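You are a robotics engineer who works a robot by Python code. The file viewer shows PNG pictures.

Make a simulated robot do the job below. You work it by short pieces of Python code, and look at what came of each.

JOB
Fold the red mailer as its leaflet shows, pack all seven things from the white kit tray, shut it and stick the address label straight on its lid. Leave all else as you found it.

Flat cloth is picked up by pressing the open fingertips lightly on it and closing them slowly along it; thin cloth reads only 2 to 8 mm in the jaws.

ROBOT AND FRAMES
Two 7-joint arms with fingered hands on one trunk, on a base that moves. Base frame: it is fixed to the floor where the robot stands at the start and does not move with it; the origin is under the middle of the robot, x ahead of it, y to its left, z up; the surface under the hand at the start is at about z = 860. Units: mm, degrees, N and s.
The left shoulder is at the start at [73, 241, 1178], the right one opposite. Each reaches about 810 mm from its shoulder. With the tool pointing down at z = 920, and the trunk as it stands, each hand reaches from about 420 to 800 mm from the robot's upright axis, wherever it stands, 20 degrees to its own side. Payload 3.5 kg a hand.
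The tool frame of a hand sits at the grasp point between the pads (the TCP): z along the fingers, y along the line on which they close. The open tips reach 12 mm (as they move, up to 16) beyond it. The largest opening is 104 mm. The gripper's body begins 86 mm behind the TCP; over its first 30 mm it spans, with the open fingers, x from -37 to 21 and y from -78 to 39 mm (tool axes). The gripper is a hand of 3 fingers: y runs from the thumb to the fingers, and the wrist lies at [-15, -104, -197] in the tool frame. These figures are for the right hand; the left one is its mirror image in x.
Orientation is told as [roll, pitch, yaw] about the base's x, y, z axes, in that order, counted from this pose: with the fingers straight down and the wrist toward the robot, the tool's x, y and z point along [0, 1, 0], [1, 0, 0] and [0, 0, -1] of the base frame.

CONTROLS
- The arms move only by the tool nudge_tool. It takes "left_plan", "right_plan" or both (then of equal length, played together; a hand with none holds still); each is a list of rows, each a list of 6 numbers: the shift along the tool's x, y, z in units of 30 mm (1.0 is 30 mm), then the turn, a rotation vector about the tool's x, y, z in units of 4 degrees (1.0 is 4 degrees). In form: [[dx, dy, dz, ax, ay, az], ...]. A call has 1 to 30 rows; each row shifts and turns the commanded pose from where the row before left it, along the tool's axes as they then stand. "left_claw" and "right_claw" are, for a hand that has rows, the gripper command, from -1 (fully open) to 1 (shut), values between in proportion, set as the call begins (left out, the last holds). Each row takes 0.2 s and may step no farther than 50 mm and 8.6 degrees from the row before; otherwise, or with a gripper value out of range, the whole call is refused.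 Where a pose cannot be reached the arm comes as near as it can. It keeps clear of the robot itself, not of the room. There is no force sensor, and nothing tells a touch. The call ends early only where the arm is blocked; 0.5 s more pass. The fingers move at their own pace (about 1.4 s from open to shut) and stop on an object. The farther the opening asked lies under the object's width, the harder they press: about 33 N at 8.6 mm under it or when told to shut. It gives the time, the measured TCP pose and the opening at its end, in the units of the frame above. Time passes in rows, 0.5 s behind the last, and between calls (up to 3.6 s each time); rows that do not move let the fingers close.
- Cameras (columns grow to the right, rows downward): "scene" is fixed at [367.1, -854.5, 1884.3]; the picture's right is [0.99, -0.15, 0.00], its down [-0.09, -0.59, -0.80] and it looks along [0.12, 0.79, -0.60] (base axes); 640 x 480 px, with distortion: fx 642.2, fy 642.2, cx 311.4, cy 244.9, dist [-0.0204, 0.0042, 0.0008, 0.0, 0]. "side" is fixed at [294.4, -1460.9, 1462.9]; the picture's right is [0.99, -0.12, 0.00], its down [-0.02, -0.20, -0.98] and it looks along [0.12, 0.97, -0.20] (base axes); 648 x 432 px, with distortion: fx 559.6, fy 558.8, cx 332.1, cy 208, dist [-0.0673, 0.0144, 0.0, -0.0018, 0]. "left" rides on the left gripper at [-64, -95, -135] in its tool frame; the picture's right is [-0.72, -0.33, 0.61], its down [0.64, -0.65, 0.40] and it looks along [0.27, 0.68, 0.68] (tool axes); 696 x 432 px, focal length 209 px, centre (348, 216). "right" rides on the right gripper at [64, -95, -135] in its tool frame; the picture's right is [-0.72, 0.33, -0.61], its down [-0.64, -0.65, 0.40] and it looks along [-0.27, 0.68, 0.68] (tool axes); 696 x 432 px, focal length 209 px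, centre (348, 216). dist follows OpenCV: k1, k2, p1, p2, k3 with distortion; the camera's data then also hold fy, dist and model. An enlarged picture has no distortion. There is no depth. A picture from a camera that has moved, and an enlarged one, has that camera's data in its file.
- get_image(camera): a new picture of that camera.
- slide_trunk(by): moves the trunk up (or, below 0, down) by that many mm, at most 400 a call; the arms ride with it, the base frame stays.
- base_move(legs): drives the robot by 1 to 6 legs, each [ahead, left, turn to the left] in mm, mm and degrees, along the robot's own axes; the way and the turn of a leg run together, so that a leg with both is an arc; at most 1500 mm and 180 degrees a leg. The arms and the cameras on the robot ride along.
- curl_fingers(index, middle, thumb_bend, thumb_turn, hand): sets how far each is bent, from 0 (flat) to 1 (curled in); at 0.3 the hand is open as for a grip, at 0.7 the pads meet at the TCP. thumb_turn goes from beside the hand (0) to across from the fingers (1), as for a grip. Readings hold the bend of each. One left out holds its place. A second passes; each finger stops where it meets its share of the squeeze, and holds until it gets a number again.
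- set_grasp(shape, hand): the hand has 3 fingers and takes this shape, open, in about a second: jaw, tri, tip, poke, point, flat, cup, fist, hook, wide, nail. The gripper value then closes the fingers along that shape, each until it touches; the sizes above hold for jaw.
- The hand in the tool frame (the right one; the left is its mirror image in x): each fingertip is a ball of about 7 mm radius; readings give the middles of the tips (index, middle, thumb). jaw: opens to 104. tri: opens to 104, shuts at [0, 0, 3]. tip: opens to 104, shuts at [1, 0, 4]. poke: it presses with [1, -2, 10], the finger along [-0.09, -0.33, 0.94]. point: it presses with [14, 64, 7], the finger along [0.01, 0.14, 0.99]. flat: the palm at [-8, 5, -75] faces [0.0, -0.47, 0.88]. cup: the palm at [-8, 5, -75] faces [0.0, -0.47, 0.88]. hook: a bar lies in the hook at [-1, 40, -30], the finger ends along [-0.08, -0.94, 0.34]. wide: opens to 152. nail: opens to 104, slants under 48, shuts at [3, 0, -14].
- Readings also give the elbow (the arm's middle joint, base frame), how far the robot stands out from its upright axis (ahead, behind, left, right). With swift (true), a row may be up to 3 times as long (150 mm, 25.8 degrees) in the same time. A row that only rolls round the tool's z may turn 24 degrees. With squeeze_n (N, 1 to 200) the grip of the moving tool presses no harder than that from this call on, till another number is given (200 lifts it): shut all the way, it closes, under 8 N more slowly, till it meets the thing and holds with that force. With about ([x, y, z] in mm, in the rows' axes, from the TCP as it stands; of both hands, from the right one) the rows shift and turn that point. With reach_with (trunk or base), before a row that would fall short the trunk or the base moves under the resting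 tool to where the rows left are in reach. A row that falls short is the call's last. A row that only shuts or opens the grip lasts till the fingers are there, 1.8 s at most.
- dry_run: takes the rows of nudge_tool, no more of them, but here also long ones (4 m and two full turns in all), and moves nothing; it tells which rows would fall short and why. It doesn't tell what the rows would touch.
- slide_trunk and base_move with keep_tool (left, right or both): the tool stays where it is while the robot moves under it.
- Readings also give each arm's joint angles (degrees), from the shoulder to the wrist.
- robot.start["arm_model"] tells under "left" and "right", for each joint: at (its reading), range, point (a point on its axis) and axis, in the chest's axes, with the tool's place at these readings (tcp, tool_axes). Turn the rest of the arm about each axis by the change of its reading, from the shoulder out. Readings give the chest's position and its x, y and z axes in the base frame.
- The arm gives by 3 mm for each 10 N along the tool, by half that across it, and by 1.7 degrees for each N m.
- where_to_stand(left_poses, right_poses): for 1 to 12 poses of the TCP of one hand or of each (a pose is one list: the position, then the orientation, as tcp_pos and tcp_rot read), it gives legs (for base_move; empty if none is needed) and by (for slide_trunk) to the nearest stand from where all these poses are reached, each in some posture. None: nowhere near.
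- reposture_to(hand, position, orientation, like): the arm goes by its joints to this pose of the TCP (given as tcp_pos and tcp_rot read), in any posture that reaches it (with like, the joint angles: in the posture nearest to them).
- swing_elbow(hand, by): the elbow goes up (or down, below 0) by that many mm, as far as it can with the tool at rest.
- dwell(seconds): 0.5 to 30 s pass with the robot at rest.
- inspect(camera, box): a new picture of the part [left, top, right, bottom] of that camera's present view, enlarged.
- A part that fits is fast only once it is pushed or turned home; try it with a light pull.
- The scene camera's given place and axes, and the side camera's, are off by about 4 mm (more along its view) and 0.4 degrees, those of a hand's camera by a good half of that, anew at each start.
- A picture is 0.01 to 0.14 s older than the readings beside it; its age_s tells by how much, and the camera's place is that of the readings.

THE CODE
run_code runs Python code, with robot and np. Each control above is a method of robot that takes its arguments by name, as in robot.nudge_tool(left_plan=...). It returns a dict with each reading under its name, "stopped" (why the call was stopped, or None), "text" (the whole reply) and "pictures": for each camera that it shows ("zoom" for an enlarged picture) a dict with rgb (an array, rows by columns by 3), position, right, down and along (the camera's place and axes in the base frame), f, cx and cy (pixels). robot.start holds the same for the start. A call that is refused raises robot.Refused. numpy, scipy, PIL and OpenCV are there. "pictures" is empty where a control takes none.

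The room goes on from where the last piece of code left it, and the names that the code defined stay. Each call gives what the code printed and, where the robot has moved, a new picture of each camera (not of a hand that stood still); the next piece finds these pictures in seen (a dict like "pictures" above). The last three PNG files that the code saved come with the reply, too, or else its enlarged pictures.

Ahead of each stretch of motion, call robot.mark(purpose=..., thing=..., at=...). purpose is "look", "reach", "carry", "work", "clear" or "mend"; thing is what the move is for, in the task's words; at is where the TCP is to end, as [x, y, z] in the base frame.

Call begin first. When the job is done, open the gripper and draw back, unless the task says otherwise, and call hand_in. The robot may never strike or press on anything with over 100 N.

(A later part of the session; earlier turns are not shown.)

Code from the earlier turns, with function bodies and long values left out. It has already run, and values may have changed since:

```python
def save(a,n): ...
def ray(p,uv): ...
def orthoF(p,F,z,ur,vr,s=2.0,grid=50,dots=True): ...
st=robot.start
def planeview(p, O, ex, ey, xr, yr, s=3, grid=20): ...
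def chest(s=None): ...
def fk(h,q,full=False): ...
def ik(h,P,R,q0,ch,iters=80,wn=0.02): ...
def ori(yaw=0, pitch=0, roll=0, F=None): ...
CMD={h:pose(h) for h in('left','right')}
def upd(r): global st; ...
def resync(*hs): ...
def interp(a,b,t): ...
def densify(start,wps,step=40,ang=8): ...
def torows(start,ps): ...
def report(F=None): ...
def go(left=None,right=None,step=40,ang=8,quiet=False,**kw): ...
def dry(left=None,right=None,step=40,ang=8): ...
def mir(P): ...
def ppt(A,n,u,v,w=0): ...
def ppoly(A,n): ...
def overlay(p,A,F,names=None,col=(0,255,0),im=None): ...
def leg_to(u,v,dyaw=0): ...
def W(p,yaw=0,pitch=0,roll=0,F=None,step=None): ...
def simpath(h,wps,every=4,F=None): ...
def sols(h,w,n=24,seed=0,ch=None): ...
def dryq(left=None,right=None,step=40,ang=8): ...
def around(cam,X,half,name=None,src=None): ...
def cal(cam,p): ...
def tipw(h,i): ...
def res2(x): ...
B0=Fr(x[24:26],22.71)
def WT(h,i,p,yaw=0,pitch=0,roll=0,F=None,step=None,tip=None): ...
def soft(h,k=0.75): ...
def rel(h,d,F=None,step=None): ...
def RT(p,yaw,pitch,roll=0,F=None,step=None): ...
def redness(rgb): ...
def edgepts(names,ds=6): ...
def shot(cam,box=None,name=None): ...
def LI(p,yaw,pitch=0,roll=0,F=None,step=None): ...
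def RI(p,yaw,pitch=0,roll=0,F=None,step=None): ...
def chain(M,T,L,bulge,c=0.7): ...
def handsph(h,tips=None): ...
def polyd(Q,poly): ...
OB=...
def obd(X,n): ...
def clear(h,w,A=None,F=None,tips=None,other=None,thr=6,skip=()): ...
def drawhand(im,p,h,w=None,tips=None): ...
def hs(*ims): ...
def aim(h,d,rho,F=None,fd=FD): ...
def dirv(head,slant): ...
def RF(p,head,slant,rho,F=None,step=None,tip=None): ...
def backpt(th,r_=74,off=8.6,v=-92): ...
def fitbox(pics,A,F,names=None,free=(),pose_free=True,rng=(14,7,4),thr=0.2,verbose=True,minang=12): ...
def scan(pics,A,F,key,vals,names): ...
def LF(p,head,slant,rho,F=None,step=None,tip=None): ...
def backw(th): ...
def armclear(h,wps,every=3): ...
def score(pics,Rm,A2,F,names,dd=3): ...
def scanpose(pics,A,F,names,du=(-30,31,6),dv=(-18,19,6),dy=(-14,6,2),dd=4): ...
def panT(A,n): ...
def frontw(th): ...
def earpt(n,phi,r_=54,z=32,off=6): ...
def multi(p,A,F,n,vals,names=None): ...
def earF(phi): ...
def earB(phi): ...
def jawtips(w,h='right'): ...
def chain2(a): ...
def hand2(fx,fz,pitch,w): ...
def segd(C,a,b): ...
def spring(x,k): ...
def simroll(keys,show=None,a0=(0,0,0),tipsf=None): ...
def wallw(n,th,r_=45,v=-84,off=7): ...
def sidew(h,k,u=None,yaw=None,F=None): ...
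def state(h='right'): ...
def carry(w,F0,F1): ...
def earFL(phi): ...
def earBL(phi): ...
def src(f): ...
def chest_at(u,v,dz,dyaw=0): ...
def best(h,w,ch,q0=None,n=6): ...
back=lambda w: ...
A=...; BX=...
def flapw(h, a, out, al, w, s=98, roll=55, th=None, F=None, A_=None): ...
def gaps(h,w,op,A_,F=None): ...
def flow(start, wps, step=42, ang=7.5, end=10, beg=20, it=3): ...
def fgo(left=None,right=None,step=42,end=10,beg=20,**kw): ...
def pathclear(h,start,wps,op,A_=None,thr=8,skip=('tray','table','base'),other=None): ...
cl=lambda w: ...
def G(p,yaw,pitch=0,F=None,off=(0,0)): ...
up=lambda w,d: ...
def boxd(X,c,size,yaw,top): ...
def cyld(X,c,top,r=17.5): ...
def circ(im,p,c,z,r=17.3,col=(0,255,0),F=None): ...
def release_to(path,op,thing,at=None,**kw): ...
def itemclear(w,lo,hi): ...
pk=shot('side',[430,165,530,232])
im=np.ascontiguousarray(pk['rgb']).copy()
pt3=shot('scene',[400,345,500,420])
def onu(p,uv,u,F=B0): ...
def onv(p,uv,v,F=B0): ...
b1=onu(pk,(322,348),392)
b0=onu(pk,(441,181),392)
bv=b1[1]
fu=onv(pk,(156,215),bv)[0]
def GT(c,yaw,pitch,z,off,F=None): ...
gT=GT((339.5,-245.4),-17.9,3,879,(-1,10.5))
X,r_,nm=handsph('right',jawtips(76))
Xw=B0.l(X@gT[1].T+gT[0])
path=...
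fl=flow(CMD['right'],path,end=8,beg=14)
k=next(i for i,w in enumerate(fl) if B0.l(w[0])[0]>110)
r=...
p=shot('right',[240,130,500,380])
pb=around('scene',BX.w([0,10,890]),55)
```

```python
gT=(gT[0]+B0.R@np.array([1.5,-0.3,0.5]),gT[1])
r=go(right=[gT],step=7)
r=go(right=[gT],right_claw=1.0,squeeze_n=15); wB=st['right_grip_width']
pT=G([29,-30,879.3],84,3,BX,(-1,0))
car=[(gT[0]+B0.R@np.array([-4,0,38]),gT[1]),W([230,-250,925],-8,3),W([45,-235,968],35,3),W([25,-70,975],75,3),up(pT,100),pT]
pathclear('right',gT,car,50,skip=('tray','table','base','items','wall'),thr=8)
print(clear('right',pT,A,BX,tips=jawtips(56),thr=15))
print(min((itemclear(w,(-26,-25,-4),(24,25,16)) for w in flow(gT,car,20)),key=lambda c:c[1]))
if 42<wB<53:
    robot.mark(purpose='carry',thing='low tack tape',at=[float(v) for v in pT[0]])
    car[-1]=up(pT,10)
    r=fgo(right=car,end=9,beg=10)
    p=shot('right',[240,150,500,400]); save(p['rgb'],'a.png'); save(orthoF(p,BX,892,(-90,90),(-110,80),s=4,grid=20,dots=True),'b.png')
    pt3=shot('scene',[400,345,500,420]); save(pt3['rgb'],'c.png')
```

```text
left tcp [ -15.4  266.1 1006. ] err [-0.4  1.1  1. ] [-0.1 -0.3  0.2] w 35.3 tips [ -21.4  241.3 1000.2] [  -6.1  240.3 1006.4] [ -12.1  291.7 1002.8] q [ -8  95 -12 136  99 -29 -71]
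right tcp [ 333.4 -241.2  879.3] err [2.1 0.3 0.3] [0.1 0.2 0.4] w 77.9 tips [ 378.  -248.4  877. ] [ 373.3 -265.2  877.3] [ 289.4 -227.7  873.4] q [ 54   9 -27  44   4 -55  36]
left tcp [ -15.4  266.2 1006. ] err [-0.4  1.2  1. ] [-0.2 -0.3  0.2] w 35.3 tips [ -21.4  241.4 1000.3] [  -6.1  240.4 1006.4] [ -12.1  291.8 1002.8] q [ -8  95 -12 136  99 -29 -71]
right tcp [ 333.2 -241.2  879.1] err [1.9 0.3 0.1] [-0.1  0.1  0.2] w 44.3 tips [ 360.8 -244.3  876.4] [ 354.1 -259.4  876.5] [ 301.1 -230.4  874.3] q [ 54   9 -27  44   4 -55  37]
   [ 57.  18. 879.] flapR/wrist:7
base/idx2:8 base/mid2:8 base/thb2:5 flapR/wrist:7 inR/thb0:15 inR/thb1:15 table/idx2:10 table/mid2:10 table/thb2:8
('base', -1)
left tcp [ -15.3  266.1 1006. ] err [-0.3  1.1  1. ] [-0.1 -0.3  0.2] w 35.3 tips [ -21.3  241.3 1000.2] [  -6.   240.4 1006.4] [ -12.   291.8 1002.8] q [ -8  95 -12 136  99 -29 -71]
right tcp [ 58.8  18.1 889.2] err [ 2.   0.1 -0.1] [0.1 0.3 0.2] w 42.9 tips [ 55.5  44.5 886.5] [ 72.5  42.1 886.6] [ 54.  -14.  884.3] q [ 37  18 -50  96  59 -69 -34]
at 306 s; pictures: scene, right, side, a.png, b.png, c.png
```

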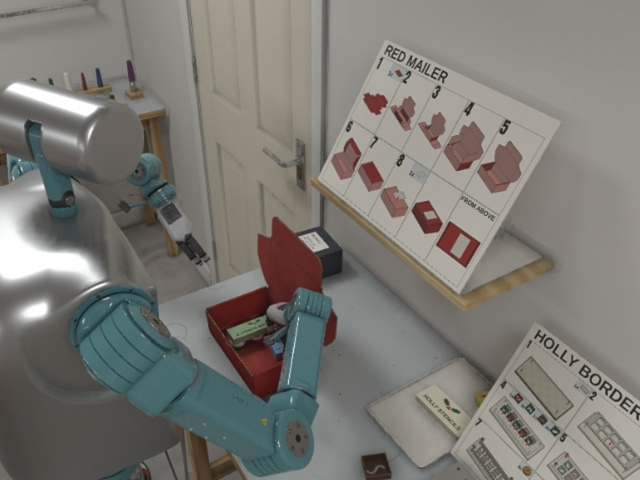

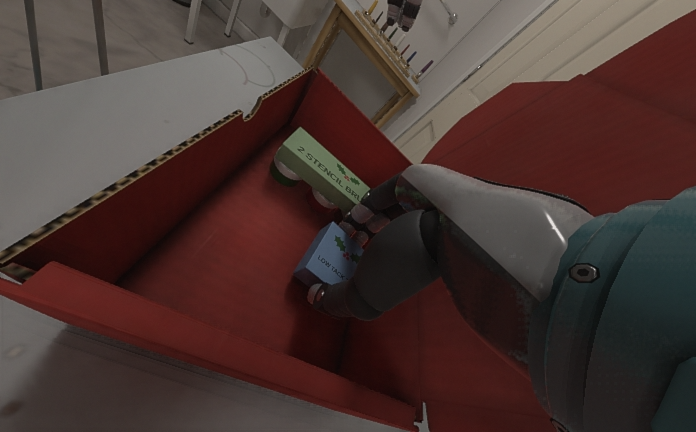

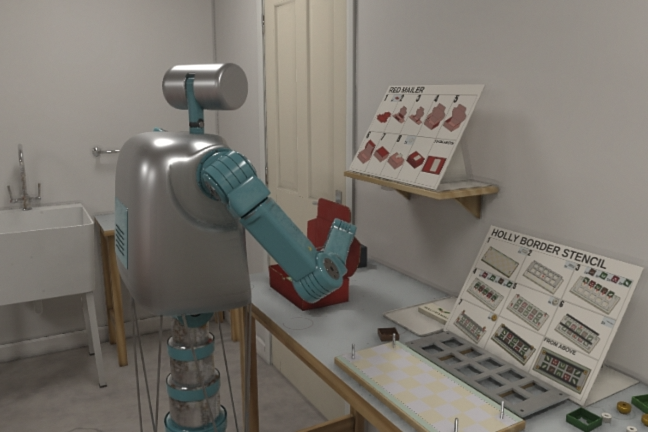

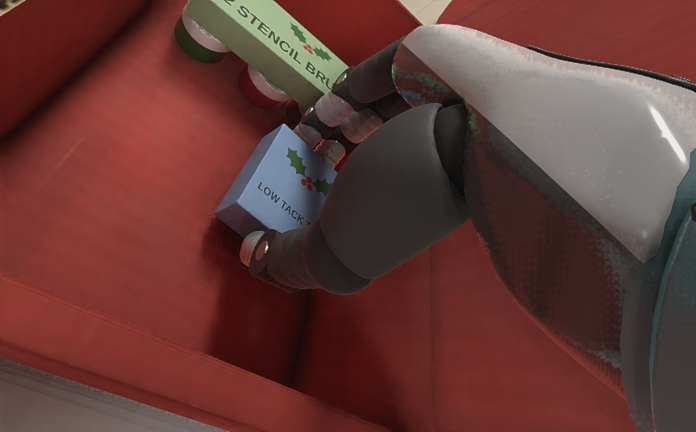

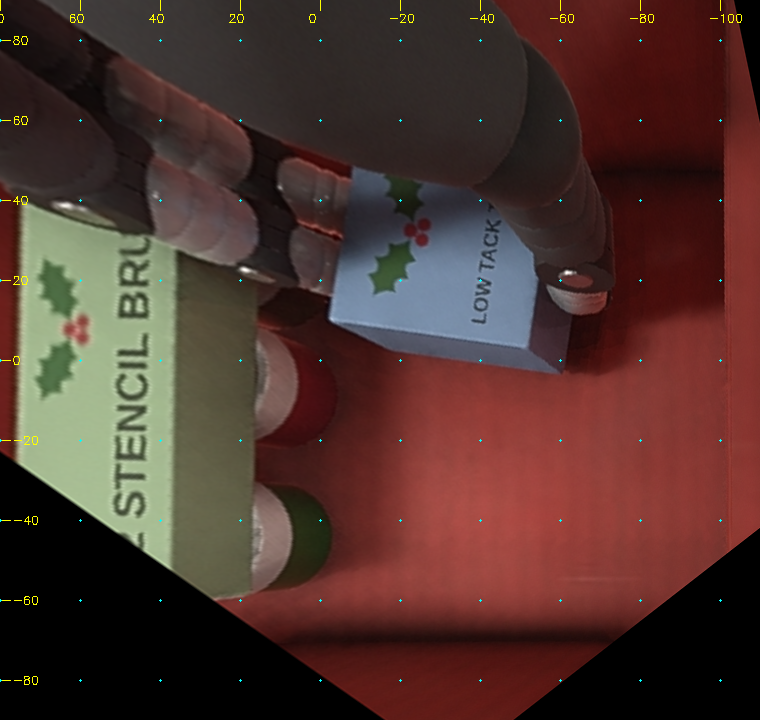

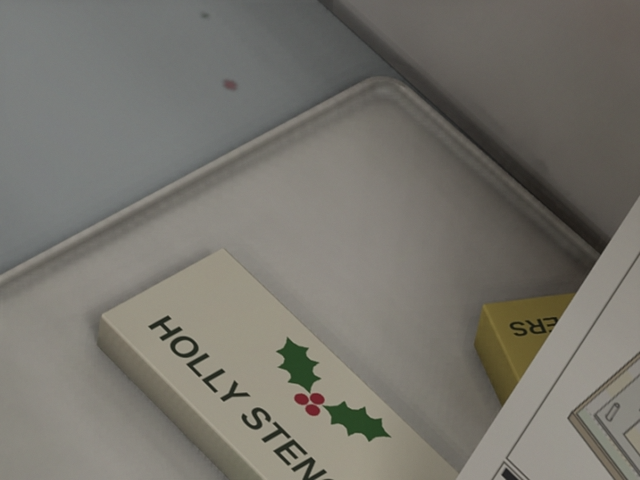

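```python
pT=G([28,-33,878.5],85,3,BX,(-1,0))
r=go(right=[pT],step=5,quiet=True)
gD=GT((343.5,-331),-23,3,879.5,(-2,11))
X,r_,nm=handsph('right',jawtips(78)); Xw=B0.l(X@gD[1].T+gD[0])
for f in('idx','mid','thb'):
    m=np.array([n.startswith(f) for n in nm]); print(f,Xw[m][-1].round(1),'daub',(boxd(Xw[m],(343.5,-331),(50,42),-23,883)-r_[m]).min().round(1),'wall',(392-Xw[m,0]-r_[m]).min().round(1),'sten',(boxd(Xw[m],(252,-299),(51,123),0.9,877.5)-r_[m]).min().round(1))
path=[up(pT,100),W([25,-70,975],75,3),W([50,-235,962],32,3),W([255,-255,922],-14,4),(gD[0]+B0.R@np.array([-4,8,36]),gD[1]),up(gD,22)]
pathclear('right',CMD['right'],path,54,skip=('tray','table','base','items'),thr=10)
print(clear('right',gD,A,BX,tips=jawtips(78),thr=25,skip=('tray','items','table')))
print(dryq(right=flow(CMD['right'],path+[gD])),armclear('right',flow(CMD['right'],path+[gD])))
```

```text
idx [ 378.9 -337.   877.8] daub 2.9 wall 2.8 sten 93.8
mid [ 372.6 -353.1  877.6] daub 3.5 wall 2.1 sten 87.3
thb [ 291.3 -306.6  874.4] daub 25.1 wall 74.8 sten 4.4
   [ 332. -321.  907.] wall/idx0:10 wall/idx1:10 wall/mid0:8 wall/mid1:8
   [ 334. -325.  901.] holly/mid0:10 holly/mid1:10 wall/idx0:8 wall/idx1:8 wall/idx2:10 wall/mid0:6 wall/mid1:6
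holly/mid0:8 holly/mid1:8 holly/mid2:9 holly/palm:16 wall/idx0:6 wall/idx1:3 wall/idx2:3 wall/mid0:2 wall/mid1:2 wall/mid2:3
every row is in reach
True (47, 'shelf', 17)
at 307 s; pictures: scene, right, side
```

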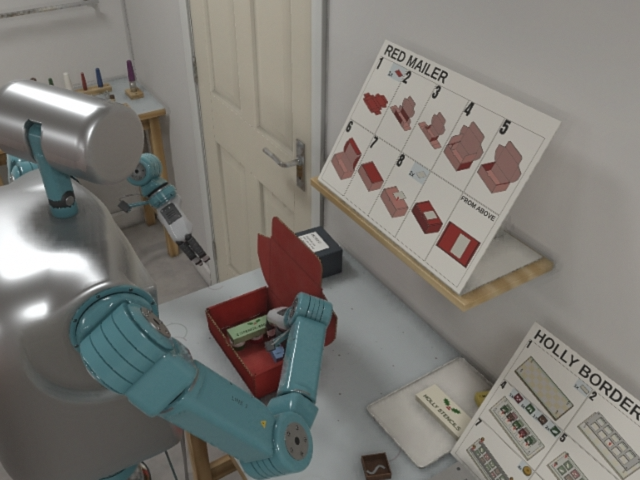

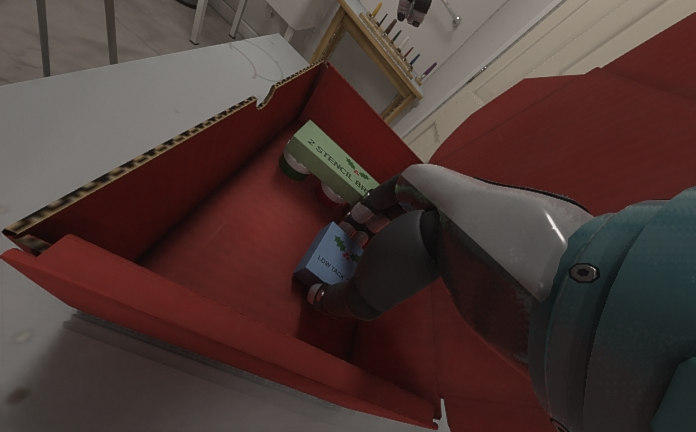

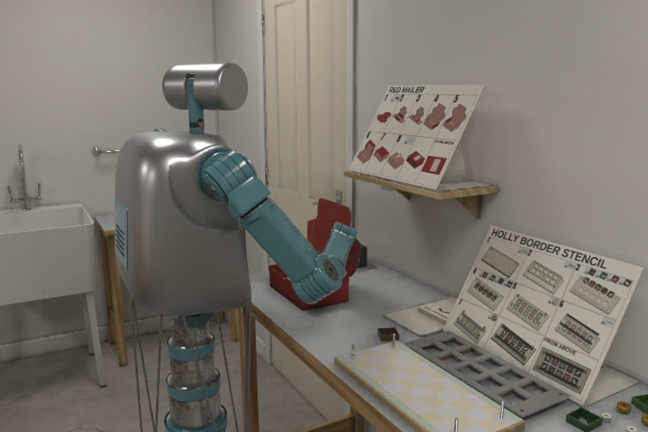

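```python
path[-1]=(gD[0]+B0.R@np.array([-3,1,22]),gD[1]); path[-2]=(gD[0]+B0.R@np.array([-8,10,36]),gD[1])
fl=flow(CMD['right'],path,end=8,beg=14); k=next(i for i,w in enumerate(fl) if B0.l(w[0])[0]>110)
robot.mark(purpose='reach',thing='daubers',at=[float(v) for v in gD[0]])
r=go(right=[CMD['right']]+fl[:k],ang=8.5,right_claw=cl(54),quiet=True)
if not r['stopped']: r=go(right=fl[k:],ang=8.5,right_claw=cl(77))
p=shot('right',[240,130,500,380]); save(p['rgb'],'a.png')
save(orthoF(p,B0,883,(270,400),(-390,-270),s=5,grid=20,dots=True),'c.png')
pb=around('scene',BX.w([0,0,950]),90); A,BX=fitbox([pb],A,BX,names=['front','back','outL','outR','lid','flapL','flapR','tuck'],free=['back','front'],rng=(8,4,3)); save(overlay(pb,A,BX,names=['base','front','back','lid']),'b.png')
```

```text
left tcp [ -15.3  266.2 1005.9] err [-0.3  1.2  0.9] [-0.1 -0.3  0.2] w 35.3 tips [ -21.3  241.4 1000.1] [  -5.9  240.5 1006.3] [ -12.   291.8 1002.7] q [ -8  95 -12 136  99 -29 -71]
right tcp [ 332.6 -323.   900.6] err [ 1.4  0.8 -0.3] [-0.4 -0.   0.3] w 76.4 tips [ 377.  -335.5  899.9] [ 369.9 -350.9  899.4] [ 289.8 -305.3  895.6] q [ 54  16 -24  46   7 -56  34]
n [141] med 0.42 centre [26.8 48.9] dyaw -0.52 {'back': 85.5, 'front': 85.5}
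at 314 s; pictures: scene, right, side, a.png, c.png, b.png
```

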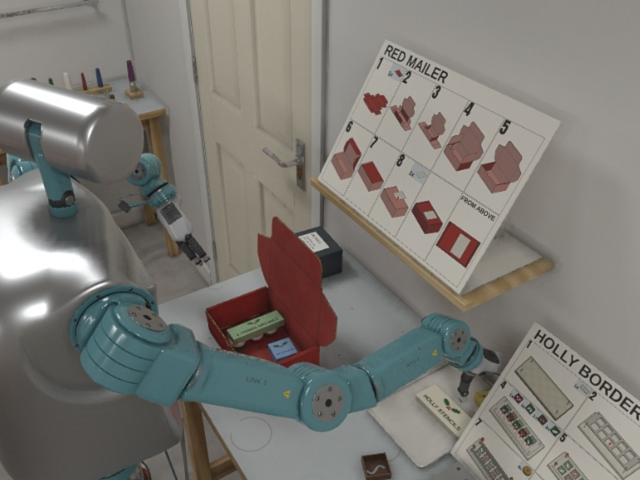

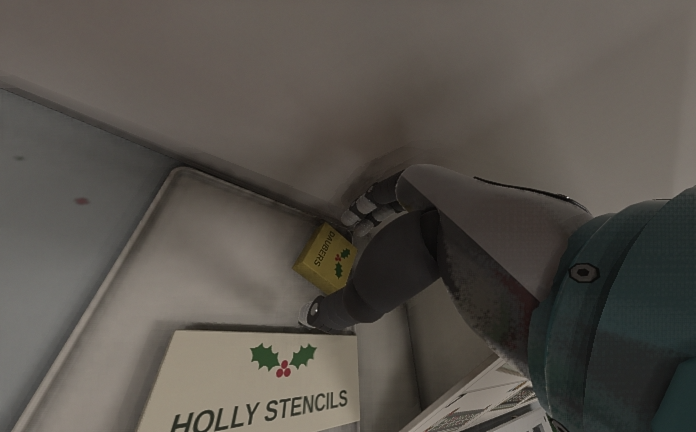

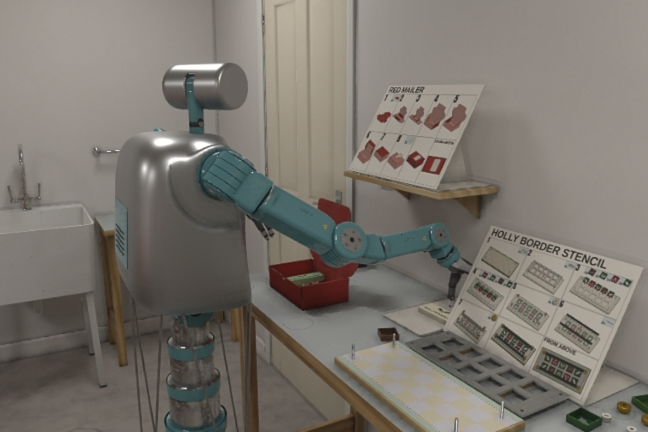

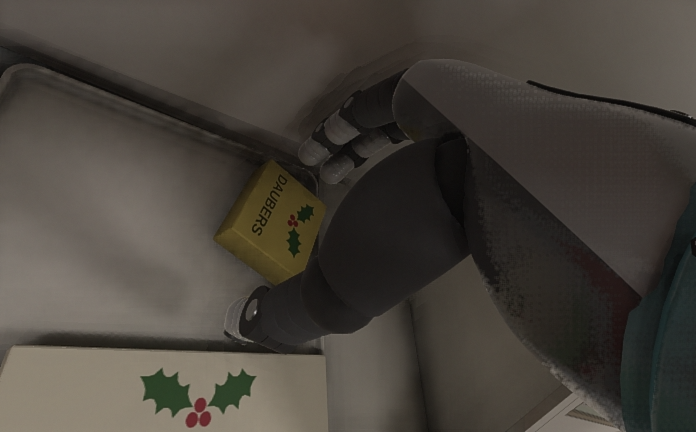

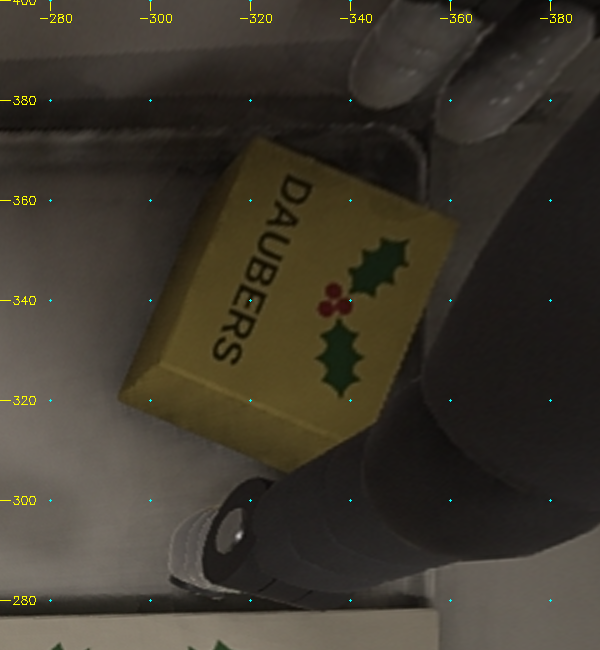

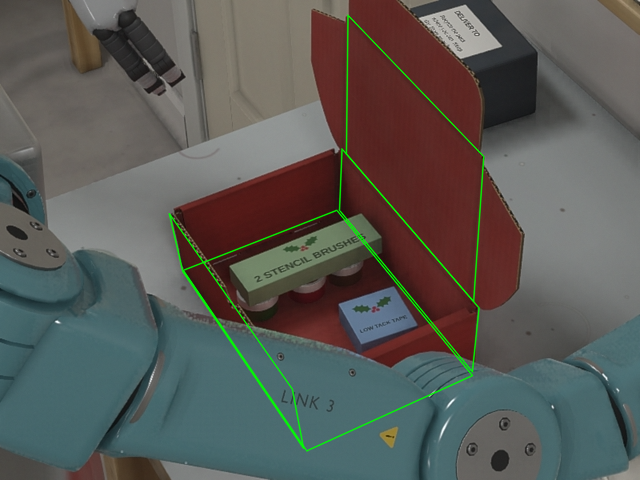

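```python
gD=(CMD['right'][0]+B0.R@np.array([0.4,-1,-21.6]),CMD['right'][1])
r=go(right=[gD],step=7,quiet=True)
r=go(right=[gD],right_claw=1.0); wB=st['right_grip_width']
pD=G([-26,-33,878.6],86,3,BX,(-2,0))
car=[(gD[0]+B0.R@np.array([-6,8,38]),gD[1]),W([255,-258,925],-14,3),W([45,-235,968],35,3),W([-5,-70,975],77,3),up(pD,100),pD]
pathclear('right',gD,car,50,skip=('tray','table','base','items','wall'),thr=8)
print(clear('right',pD,A,BX,tips=jawtips(56),thr=15))
if 42<wB<53:
    robot.mark(purpose='carry',thing='daubers',at=[float(v) for v in pD[0]])
    r=fgo(right=car,end=7,beg=10)
    p=shot('right',[240,150,500,400]); save(p['rgb'],'a.png'); save(orthoF(p,BX,882,(-90,90),(-110,80),s=4,grid=20,dots=True),'b.png')
    pt3=shot('scene',[380,355,500,445]); save(orthoF(pt3,B0,877.5,(200,300),(-380,-200),s=4,grid=20,dots=True),'c.png')
```

```text
left tcp [ -15.4  266.2 1006. ] err [-0.4  1.2  1. ] [-0.1 -0.3  0.2] w 35.3 tips [ -21.4  241.4 1000.2] [  -6.1  240.4 1006.4] [ -12.1  291.8 1002.8] q [ -8  95 -12 136  99 -29 -71]
right tcp [ 332.3 -325.8  879.2] err [ 0.7 -1.  -0.1] [-0.3  0.   0.3] w 44.2 tips [ 360.1 -330.6  876. ] [ 353.7 -346.4  877.4] [ 303.6 -314.   874.1] q [ 55  15 -24  40   6 -52  34]
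   clear
base/idx2:7 base/mid2:7 base/thb2:4 inR/thb0:11 inR/thb1:11 stripR/thb0:13 stripR/thb1:13 table/idx2:10 table/mid2:10 table/thb2:7
left tcp [ -15.4  266.2 1006. ] err [-0.4  1.2  1. ] [-0.1 -0.3  0.2] w 35.3 tips [ -21.4  241.4 1000.2] [  -6.1  240.4 1006.4] [ -12.1  291.8 1002.8] q [ -8  95 -12 136  99 -29 -71]
right tcp [ -1.2  18.1 878.9] err [0.3 1.8 0.3] [0.  0.2 0.2] w 42.3 tips [ -5.1  44.7 875.8] [ 11.5  44.9 876.9] [ -2.8 -14.2 873.4] q [ 30  22 -52 107  54 -69 -30]
at 322 s; pictures: scene, right, side, a.png, b.png, c.png
```

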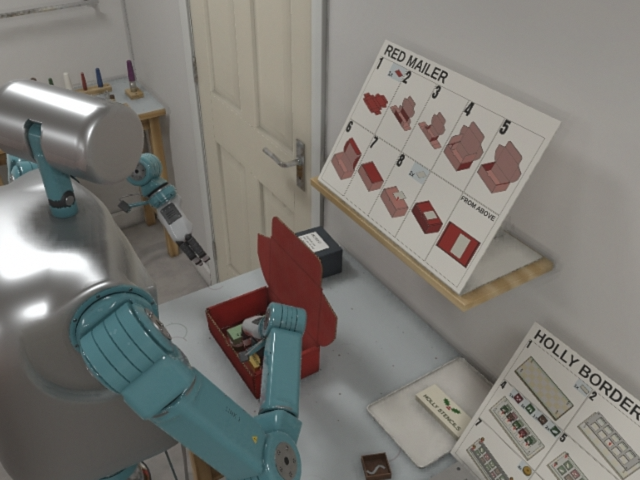

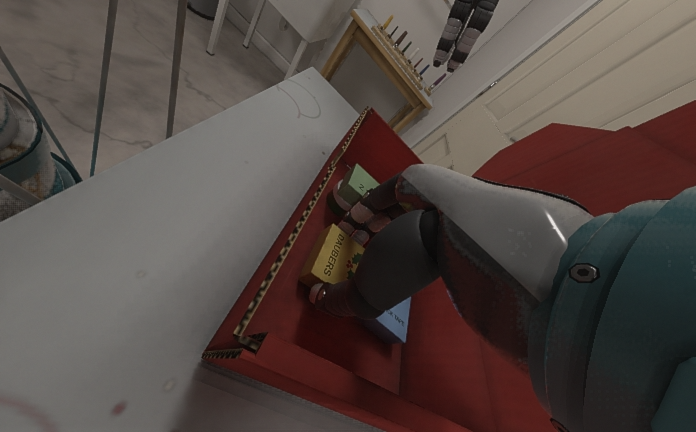

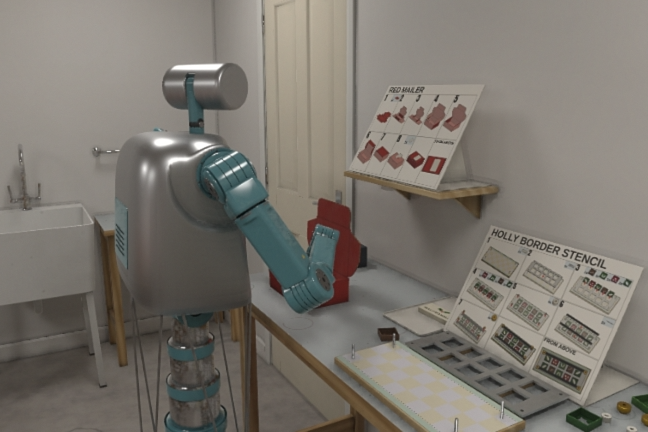

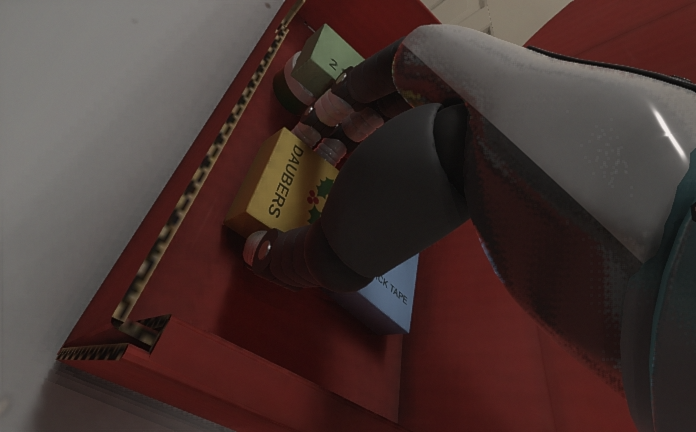

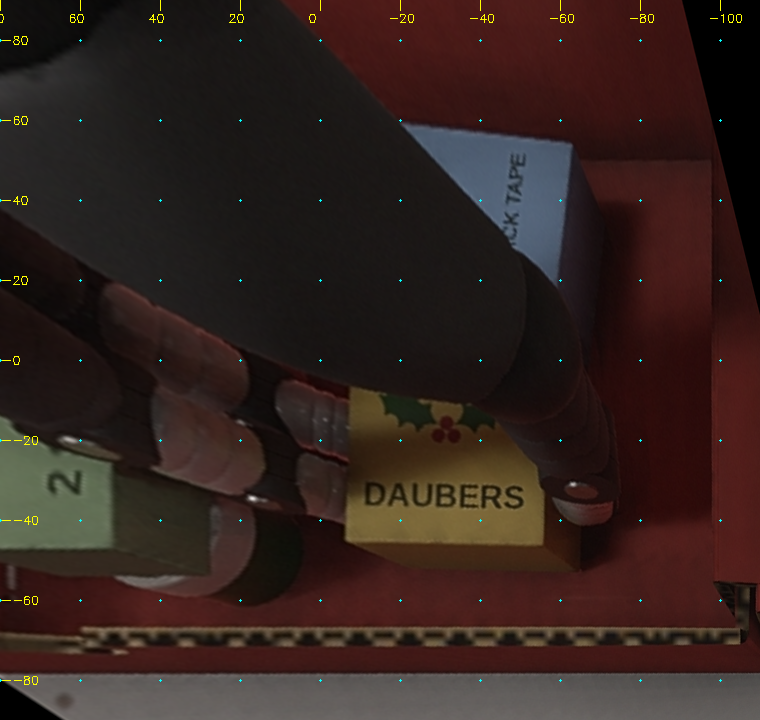

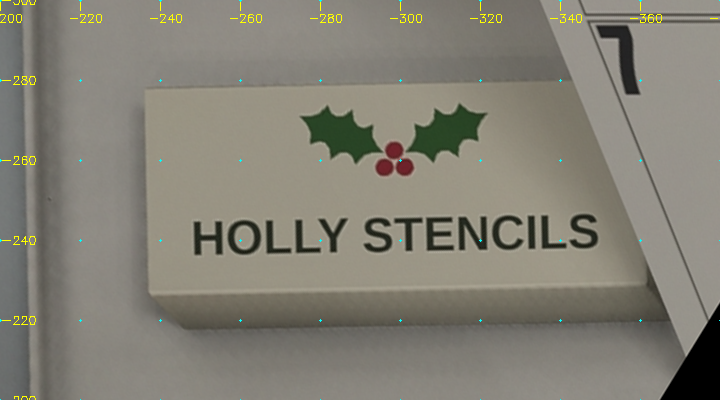

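```python
gS=G([253,-298.7,876.5],0.9,off=(-2,0))
path=[up(CMD['right'],100),W([-5,-70,975],76,2),W([55,-245,962],33,1),up(gS,60),gS]
pathclear('right',CMD['right'],path,58,skip=('tray','table','base','items'),thr=8)
pS=G([4,-34,895],90,0,BX,(-2,0))
car=[up(gS,55),W([60,-255,968],25),W([0,-90,978],75),up(pS,90),up(pS,12)]
pathclear('right',gS,car,52,skip=('tray','table','base','items'),thr=8)
ic=[itemclear(w,(-64,-26,-1),(60,26,12.5)) for w in flow(gS,car,20)]; print(min(ic,key=lambda c:c[1]))
r=release_to(path,58,'holly stencils',quiet=True)
r=go(right=[gS],right_claw=1.0); wB=st['right_grip_width']
if 43<wB<54 and min(c[1] for c in ic)>=5:
    robot.mark(purpose='carry',thing='holly stencils',at=[float(v) for v in pS[0]])
    r=fgo(right=car,end=9,beg=10)
    p=shot('right',[200,130,500,410]); save(p['rgb'],'a.png'); save(orthoF(p,BX,907.5,(-90,90),(-110,80),s=4,grid=20,dots=True),'b.png')
```

```text
clear
   clear
('back', 11)
left tcp [ -15.4  266.2 1006. ] err [-0.4  1.2  1. ] [-0.2 -0.3  0.2] w 35.3 tips [ -21.4  241.4 1000.3] [  -6.1  240.4 1006.4] [ -12.1  291.8 1002.8] q [ -8  95 -12 136  99 -29 -71]
right tcp [ 255.5 -294.7  876.4] err [ 2.5  2.  -0.1] [-0.1 -0.   0.3] w 45.4 tips [ 284.  -288.4  872.5] [ 285.5 -305.2  872.3] [ 224.1 -295.2  873.3] q [ 39  28 -26  72  28 -60  14]
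left tcp [ -15.3  266.1 1006. ] err [-0.3  1.1  1. ] [-0.1 -0.3  0.2] w 35.3 tips [ -21.3  241.3 1000.2] [  -6.   240.4 1006.4] [ -12.   291.8 1002.8] q [ -8  95 -12 136  99 -29 -71]
right tcp [ 30.   14.3 908.2] err [ 1.5 -0.5  1.2] [-0.3  0.2  0. ] w 43.6 tips [ 24.5  43.1 904.2] [ 41.2  43.5 904.6] [ 29.7 -17.8 905. ] q [ 38  19 -52 102  60 -76 -33]
at 332 s; pictures: scene, right, side, a.png, b.png
```

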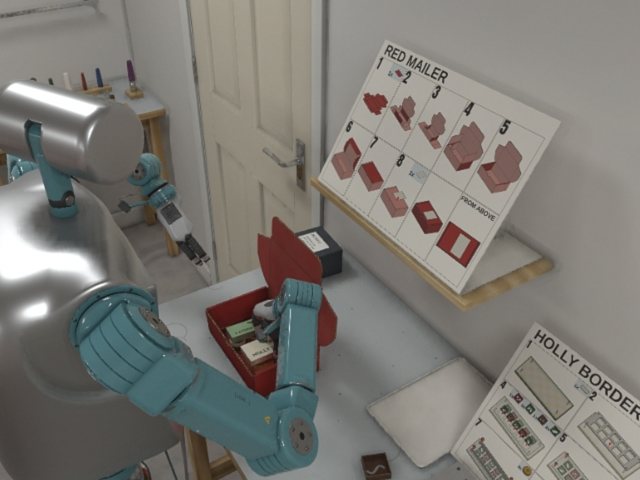

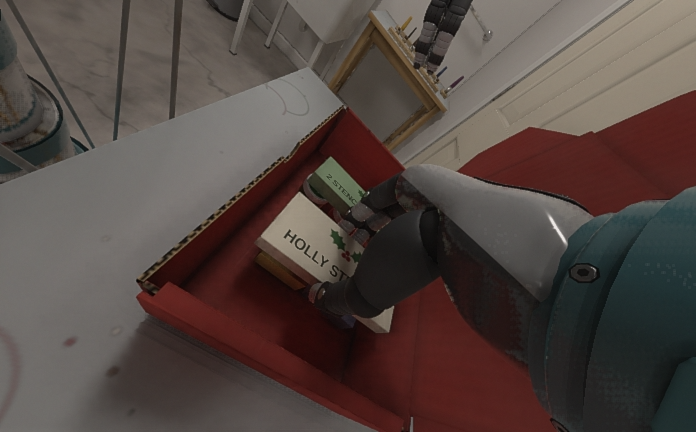

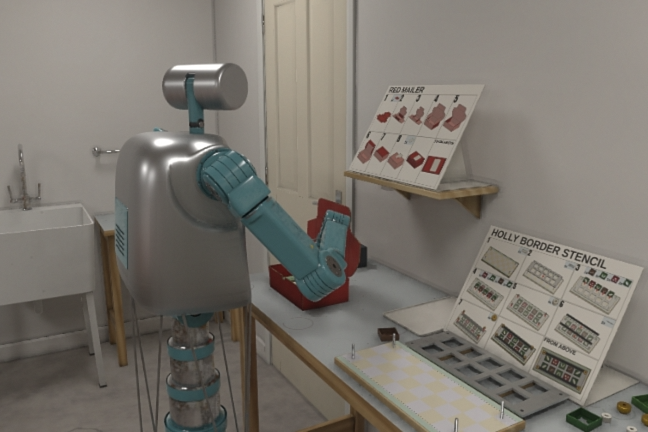

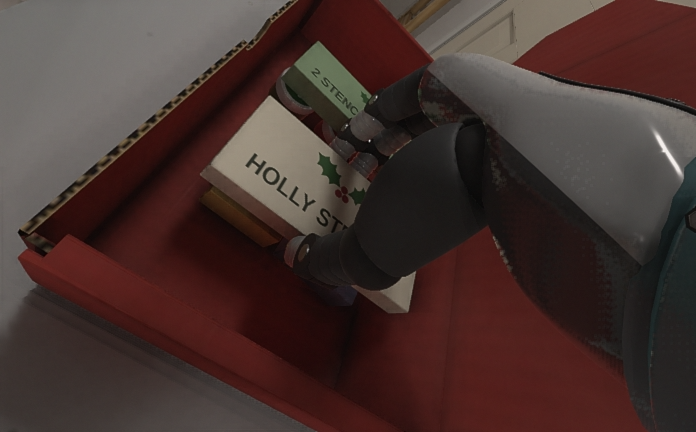

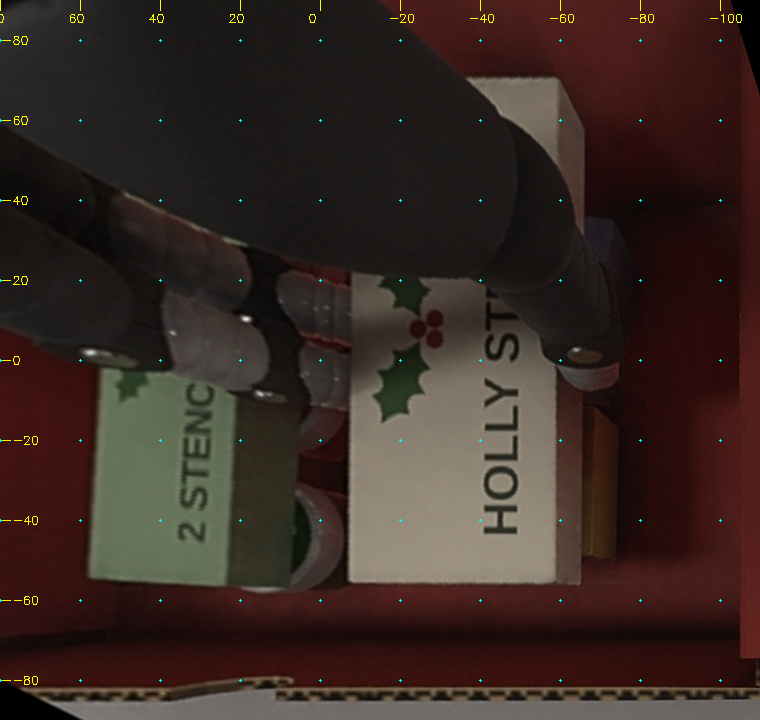

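```python
pS=G([1.5,-34,894.3],90,0,BX,(-2,0))
r=go(right=[pS],step=5)
def flp(h,phi,th,beta,tilt,r_=46,s=103,back=0,F=None,A_=None):
    F=F or BX; sg=1 if h=='left' else -1; fl='flapL' if sg>0 else 'flapR'; A2=dict(A_ or A); A2.update({fl:phi,'lid':th})
    p=ppt(A2,fl,143.5+s,sg*(104+r_),0)
    return WT(h,0,p,sg*beta,0,-sg*(90-tilt),F,tip=[0,0,3.5+back])
def tkp(h,psi,th,pitch,yaw,r_=51,v=0,off=0,tip=None,F=None,A_=None):
    A2=dict(A_ or A); A2.update(tuck=psi,lid=th)
    return WT(h,0,ppt(A2,'tuck',288.5+r_,v,-off),yaw,pitch,0,F or BX,tip=[0,0,3.5] if tip is None else tip)
th0=A['lid']
SEQ=[(2,th0,22,25,46,103,35),(2,th0,22,25),(30,th0,33,25),(60,th0,47,25),(97,th0,67,25),(96,30,66,12),(93,58,64,0)]
for D in (520,570):
    ch=chest_at(-D,49,0); print('D',D)
    for h in('left','right'):
        q=np.array(st[h+'_joint angles'])
        for k in SEQ:
            w=flp(h,*k); q,e,m,pts=best(h,w,ch,q); print('  ',h,k[:4],'e%.0f m%.0f'%(e,m),q.round().astype(int),'elb',B0.l(pts[3]).round(),'wr',B0.l(pts[5]).round())
        if h=='left': L=[tkp(h,0,58,72,-10),tkp(h,55,58,78,-10),tkp(h,100,66,58,-10,41,0,8.4,jawtips(3,h)[1])]
        else: L=[W([80,0,935],0,-15,0,BX),W([80,0,935],25,-10,0,BX)]
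        for w in L:
            q,e,m,pts=best(h,w,ch,q); print('  ',h,'next e%.0f m%.0f'%(e,m),q.round().astype(int),'elb',B0.l(pts[3]).round(),'wr',B0.l(pts[5]).round())
for k in SEQ:
    A2=dict(A,flapL=k[0],flapR=k[0],lid=k[1]); op=40 if len(k)>4 else 3
    print(k,clear('left',flp('left',*k),A2,BX,tips=jawtips(op,'left'),other=(flp('right',*k),jawtips(op)),thr=9))
```

```text
left tcp [ -15.4  266.1 1006.1] err [-0.4  1.1  1.1] [-0.1 -0.3  0.2] w 35.3 tips [ -21.4  241.3 1000.3] [  -6.1  240.3 1006.5] [ -12.1  291.7 1002.9] q [ -8  95 -12 136  99 -29 -71]
right tcp [ 27.1  15.7 894.7] err [1.  0.8 0.4] [-0.2  0.3  0. ] w 43.6 tips [ 21.6  44.4 890.7] [ 38.3  44.9 891.1] [ 26.8 -16.4 891.4] q [ 37  19 -53 101  59 -74 -34]
D 520
   left (2, 1.6566906766125402, 22, 25) e0 m51 [ 35  38 -29  93  53 -32  67] elb [-324.  462. 1080.] wr [ -65.  365. 1120.]
   left (2, 1.6566906766125402, 22, 25) e0 m55 [ 36  32 -30  89  48 -32  68] elb [-311.  436. 1068.] wr [ -53.  335. 1106.]
   left (30, 1.6566906766125402, 33, 25) e0 m42 [ 25  23 -20 102  20 -42  84] elb [-346.  394. 1025.] wr [ -98.  296. 1107.]
   left (60, 1.6566906766125402, 47, 25) e0 m32 [ 18   9 -18 110  -9 -53  96] elb [-372.  326.  996.] wr [-134.  231. 1108.]
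   left (97, 1.6566906766125402, 67, 25) e0 m21 [ 20  -2 -29 105 -43 -68 119] elb [-366.  261.  996.] wr [-147.  128. 1108.]
   left (96, 30, 66, 12) e0 m20 [  4  -3 -27 106 -62 -47 139] elb [-448.  261.  979.] wr [-203.  137. 1032.]
   left (93, 58, 64, 0) e43 m0 [  1   5 -33  94 -89 -43 172] elb [-462.  299.  977.] wr [-229.  149.  941.]
   left next e0 m34 [  7  11 -51 109 -95 -42  93] elb [-437.  325.  981.] wr [-267.  105. 1012.]
   left next e0 m40 [  17   17  -67   96 -104  -61  111] elb [-393.  351.  994.] wr [-270.  104.  943.]
   left next e0 m37 [ 13  14 -61 101 -79 -51  90] elb [-409.  338.  987.] wr [-269.   96.  975.]
   right (2, 1.6566906766125402, 22, 25) e0 m46 [ 28  23 -10  94  49 -46  54] elb [-333. -307. 1035.] wr [ -70. -265. 1120.]
   right (2, 1.6566906766125402, 22, 25) e0 m44 [ 30  21 -15  90  45 -42  56] elb [-323. -293. 1035.] wr [ -58. -236. 1106.]
   right (30, 1.6566906766125402, 33, 25) e0 m38 [ 22  15 -13 103  19 -46  75] elb [-355. -266. 1009.] wr [-102. -196. 1107.]
   right (60, 1.6566906766125402, 47, 25) e0 m29 [ 17   6 -17 110 -11 -53  95] elb [-377. -218.  993.] wr [-138. -130. 1107.]
   right (97, 1.6566906766125402, 67, 25) e0 m20 [ 20  -3 -30 104 -45 -69 120] elb [-367. -163.  997.] wr [-149.  -27. 1108.]
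   right (96, 30, 66, 12) e0 m20 [  4  -3 -29 106 -63 -49 141] elb [-446. -166.  979.] wr [-204.  -35. 1032.]
   right (93, 58, 64, 0) e43 m0 [  2   5 -34  93 -89 -46 172] elb [-460. -202.  977.] wr [-231.  -47.  941.]
   right next e8 m1 [ 80 -22 -58   3  41 -58  29] elb [-204.  -59. 1226.] wr [  50.   32. 1151.]
   right next e1610 m0 [ 170  -22  -44    2   55  -50 -172] elb [-423.  -61. 1548.] wr [-345.   33. 1800.]
D 570
   left (2, 1.6566906766125402, 22, 25) e0 m57 [ 45  34 -35  77  63 -30  57] elb [-333.  441. 1098.] wr [ -65.  365. 1120.]
   left (2, 1.6566906766125402, 22, 25) e0 m52 [ 46  29 -36  73  59 -28  58] elb [-320.  417. 1092.] wr [ -53.  335. 1106.]
   left (30, 1.6566906766125402, 33, 25) e0 m45 [ 34  22 -24  88  24 -38  82] elb [-355.  388. 1046.] wr [ -98.  296. 1107.]
   left (60, 1.6566906766125402, 47, 25) e0 m32 [ 27   9 -19  97  -7 -49  97] elb [-381.  323. 1013.] wr [-134.  231. 1108.]
   left (97, 1.6566906766125402, 67, 25) e0 m20 [ 28  -3 -28  93 -41 -64 122] elb [-377.  258. 1015.] wr [-147.  128. 1108.]
   left (96, 30, 66, 12) e0 m19 [ 12  -4 -25  96 -59 -45 140] elb [-453.  254.  986.] wr [-203.  137. 1032.]
   left (93, 58, 64, 0) e49 m0 [  9   2 -29  85 -89 -40 172] elb [-472.  282.  981.] wr [-229.  149.  941.]
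   left next e0 m32 [ 14   9 -48 102 -93 -39  96] elb [-450.  315.  986.] wr [-267.  105. 1012.]
   left next e0 m38 [  24   15  -66   88 -101  -59  116] elb [-410.  339. 1002.] wr [-270.  104.  943.]
   left next e0 m35 [ 20  12 -59  94 -75 -48  93] elb [-423.  328.  996.] wr [-269.   96.  975.]
   right (2, 1.6566906766125402, 22, 25) e0 m44 [ 38  21 -14  80  53 -42  48] elb [-341. -297. 1058.] wr [ -70. -265. 1120.]
   right (2, 1.6566906766125402, 22, 25) e0 m42 [ 40  19 -19  75  51 -37  49] elb [-331. -282. 1061.] wr [ -58. -236. 1106.]
   right (30, 1.6566906766125402, 33, 25) e0 m38 [ 31  15 -16  89  22 -41  74] elb [-363. -262. 1030.] wr [-102. -195. 1107.]
   right (60, 1.6566906766125402, 47, 25) e0 m29 [ 26   6 -18  98  -9 -49  95] elb [-386. -214. 1009.] wr [-138. -130. 1107.]
   right (97, 1.6566906766125402, 67, 25) e0 m19 [ 28  -4 -28  93 -42 -65 123] elb [-377. -160. 1015.] wr [-149.  -27. 1108.]
   right (96, 30, 66, 12) e0 m19 [ 13  -4 -26  96 -61 -47 142] elb [-452. -159.  987.] wr [-204.  -35. 1032.]
   right (93, 58, 64, 0) e48 m0 [  9   1 -31  84 -89 -42 172] elb [-470. -185.  981.] wr [-231.  -47.  941.]
   right next e63 m10 [ 75 -13 -61  20  37 -64  35] elb [-244. -100. 1197.] wr [   3.   21. 1146.]
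   right next e50 m12 [ 75 -11 -64  20  51 -55   6] elb [-242. -112. 1194.] wr [   8.    1. 1137.]
(2, 1.6566906766125402, 22, 25, 46, 103, 35) 
(2, 1.6566906766125402, 22, 25) flapL/idx1:7 flapL/idx2:0 flapL/mid2:-1 flapL/thb2:0
(30, 1.6566906766125402, 33, 25) flapL/idx2:0 flapL/mid2:1 flapL/thb2:0
(60, 1.6566906766125402, 47, 25) flapL/idx2:-1 flapL/mid2:1 flapL/thb1:8 flapL/thb2:0
(97, 1.6566906766125402, 67, 25) flapL/idx2:-3 flapL/mid2:1 flapL/thb1:4 flapL/thb2:-1
(96, 30, 66, 12) flapL/idx2:-2 flapL/mid2:1 flapL/thb1:2 flapL/thb2:-1
(93, 58, 64, 0) eFL/mid2:9 flapL/idx2:-2 flapL/mid2:0 flapL/thb1:2 flapL/thb2:-1 inL/mid2:5 outL/mid2:5 stripL/mid2:3
at 333 s; pictures: scene, right, side
```

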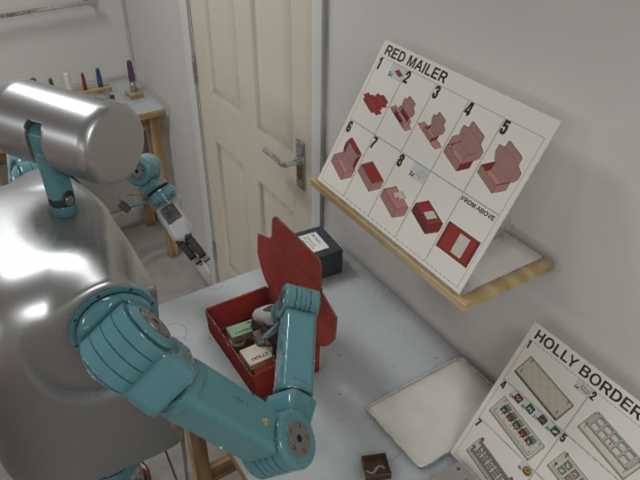

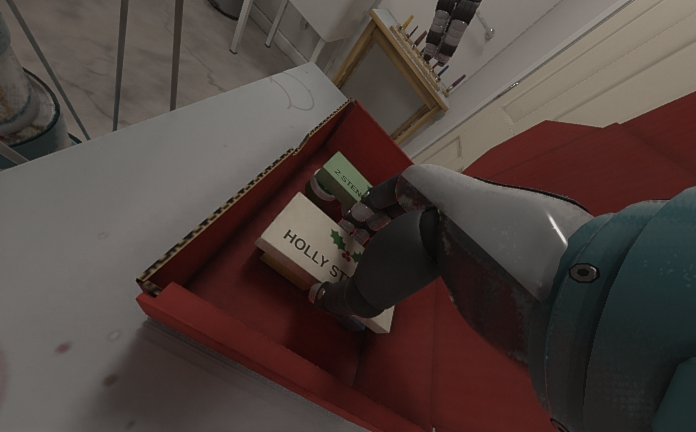

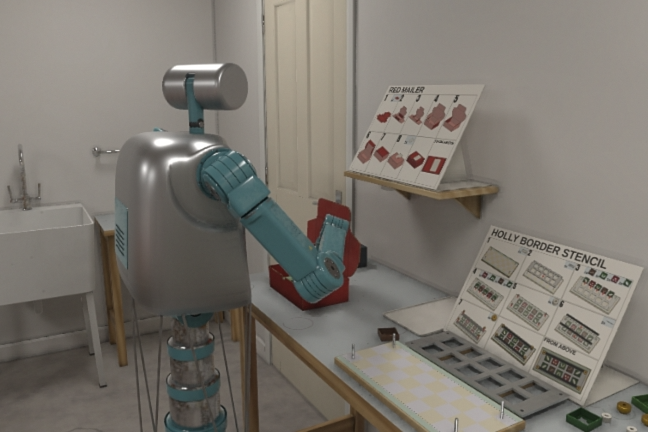

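```python
SEQ=[(2,th0,22,42,46,103,35),(2,th0,22,42),(30,th0,33,42),(60,th0,47,42),(97,th0,67,42),(96,30,66,32),(93,56,64,22)]
ch=chest_at(-510,49,0)
def holdL(dz=0,v=40,F=None,A_=None):
    p=ppt(dict(A_ or A),'back',143.5,v,0)+[5.5,0,6.5+dz]
    return WT('left',0,p,-85,0,25,F or BX,tip=jawtips(0,'left')[0])
for h in('left','right'):
    q=np.array(st[h+'_joint angles'])
    L=[flp(h,*k) for k in SEQ]+([holdL()] if h=='left' else [tkp(h,0,56,72,10,v=20),tkp(h,55,58,78,10,v=20),tkp(h,100,66,58,10,41,20,8.4,jawtips(3,h)[1])])
    for w in L:
        q,e,m,pts=best(h,w,ch,q); print('  ',h,'e%.0f m%.0f'%(e,m),q.round().astype(int),'elb',B0.l(pts[3]).round(),'wr',B0.l(pts[5]).round())
for k in SEQ:
    A2=dict(A,flapL=k[0],flapR=k[0],lid=k[1]); op=40 if len(k)>4 else 3
    print(k,clear('left',flp('left',*k),A2,BX,tips=jawtips(op,'left'),other=(flp('right',*k),jawtips(op)),thr=9))
print(clear('left',holdL(),dict(A,flapL=90,flapR=90,lid=56),BX,tips=jawtips(0,'left'),thr=20))
path=[up(CMD['right'],95),W([15,-130,1010],70,0,-15)]
pathclear('right',CMD['right'],path,57)
robot.mark(purpose='clear',thing='holly stencils',at=[float(v) for v in path[-1][0]])
r=go(right=[CMD['right']]+flow(CMD['right'],path,end=30,beg=14),ang=8.5,right_claw=cl(57))
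pb=around('scene',BX.w([0,0,900]),60); save(pb['rgb'],'a.png')
```

```text
left e0 m45 [ 38  31 -23  99  39 -59  66] elb [-290.  434. 1076.] wr [ -52.  332. 1181.]
   left e0 m49 [ 39  28 -27  95  35 -55  68] elb [-284.  418. 1070.] wr [ -42.  308. 1158.]
   left e0 m39 [ 33  25 -26 105  17 -64  84] elb [-303.  402. 1047.] wr [ -82.  271. 1159.]
   left e0 m33 [ 29  14 -27 111  -5 -77  94] elb [-314.  349. 1022.] wr [-113.  211. 1159.]
   left e0 m20 [ 28  -3 -31 105 -34 -89 105] elb [-315.  257. 1016.] wr [-121.  116. 1160.]
   left e0 m23 [ 12   0 -33 113 -43 -74 115] elb [-395.  272.  984.] wr [-183.  128. 1098.]
   left e0 m23 [ -1   0 -29 110 -55 -52 130] elb [-463.  276.  977.] wr [-220.  144. 1021.]
   left e0 m13 [  97   11 -134   60  -20   17   89] elb [-159.  325. 1276.] wr [  40.  194. 1129.]
   right e0 m44 [ 35  23 -15 100  34 -65  60] elb [-295. -306. 1053.] wr [ -57. -233. 1181.]
   right e0 m45 [ 36  22 -20  96  31 -59  63] elb [-290. -299. 1053.] wr [ -47. -209. 1157.]
   right e0 m38 [ 31  20 -22 106  14 -66  80] elb [-309. -287. 1035.] wr [ -86. -171. 1159.]
   right e0 m32 [ 28  11 -26 112  -8 -77  92] elb [-319. -240. 1016.] wr [-116. -110. 1159.]
   right e0 m19 [ 28  -4 -31 105 -36 -89 106] elb [-316. -156. 1016.] wr [-122.  -16. 1160.]
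   right e0 m22 [ 12  -1 -33 113 -45 -75 116] elb [-395. -173.  985.] wr [-185.  -27. 1098.]
   right e0 m23 [ -1   0 -30 109 -57 -53 132] elb [-462. -179.  977.] wr [-221.  -42. 1021.]
   right e0 m33 [ 13  10 -59 107 -92 -50  89] elb [-402. -223.  984.] wr [-263.   18. 1017.]
   right e0 m36 [  19   13  -71   93 -102  -65  108] elb [-377. -235.  992.] wr [-271.   19.  943.]
   right e0 m34 [ 15  11 -64  99 -80 -55  89] elb [-394. -223.  986.] wr [-269.   28.  976.]
(2, 1.6566906766125402, 22, 42, 46, 103, 35) 
(2, 1.6566906766125402, 22, 42) flapL/idx1:8 flapL/idx2:1 flapL/mid2:-2 flapL/thb2:0
(30, 1.6566906766125402, 33, 42) flapL/idx2:0 flapL/mid2:0 flapL/thb2:0
(60, 1.6566906766125402, 47, 42) flapL/idx2:-1 flapL/mid2:2 flapL/thb1:8 flapL/thb2:0
(97, 1.6566906766125402, 67, 42) flapL/idx2:-3 flapL/mid2:3 flapL/thb1:4 flapL/thb2:-1
(96, 30, 66, 32) flapL/idx2:-3 flapL/mid2:2 flapL/thb1:3 flapL/thb2:-1
(93, 56, 64, 22) flapL/idx2:-3 flapL/mid2:2 flapL/thb1:3 flapL/thb2:-1 stripL/mid2:8
back/idx1:12 back/idx2:0 back/mid2:17 back/thb1:17 back/thb2:5 flapL/cam:20 lid/cam:16 lid/idx0:15 lid/idx1:6 lid/idx2:0 lid/mid2:17 lid/thb0:17 lid/thb1:9 lid/thb2:4 tuck/cam:17
   clear
left tcp [ -15.3  266.1 1006. ] err [-0.3  1.1  1. ] [-0.2 -0.3  0.2] w 35.3 tips [ -21.3  241.3 1000.3] [  -6.   240.4 1006.4] [ -12.   291.7 1002.8] q [ -8  95 -12 136  99 -29 -71]
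right tcp [  16.2 -128.2 1009.8] err [ 1.2  1.8 -0.2] [-0.1 -0.1 -0. ] w 57.0 tips [  23.4  -94.5 1004.1] [  39.5 -100.  1009.4] [   3.5 -163.2 1006.6] q [ 30  46 -35 139  52 -79 -12]
at 336 s; pictures: scene, right, side, a.png
```

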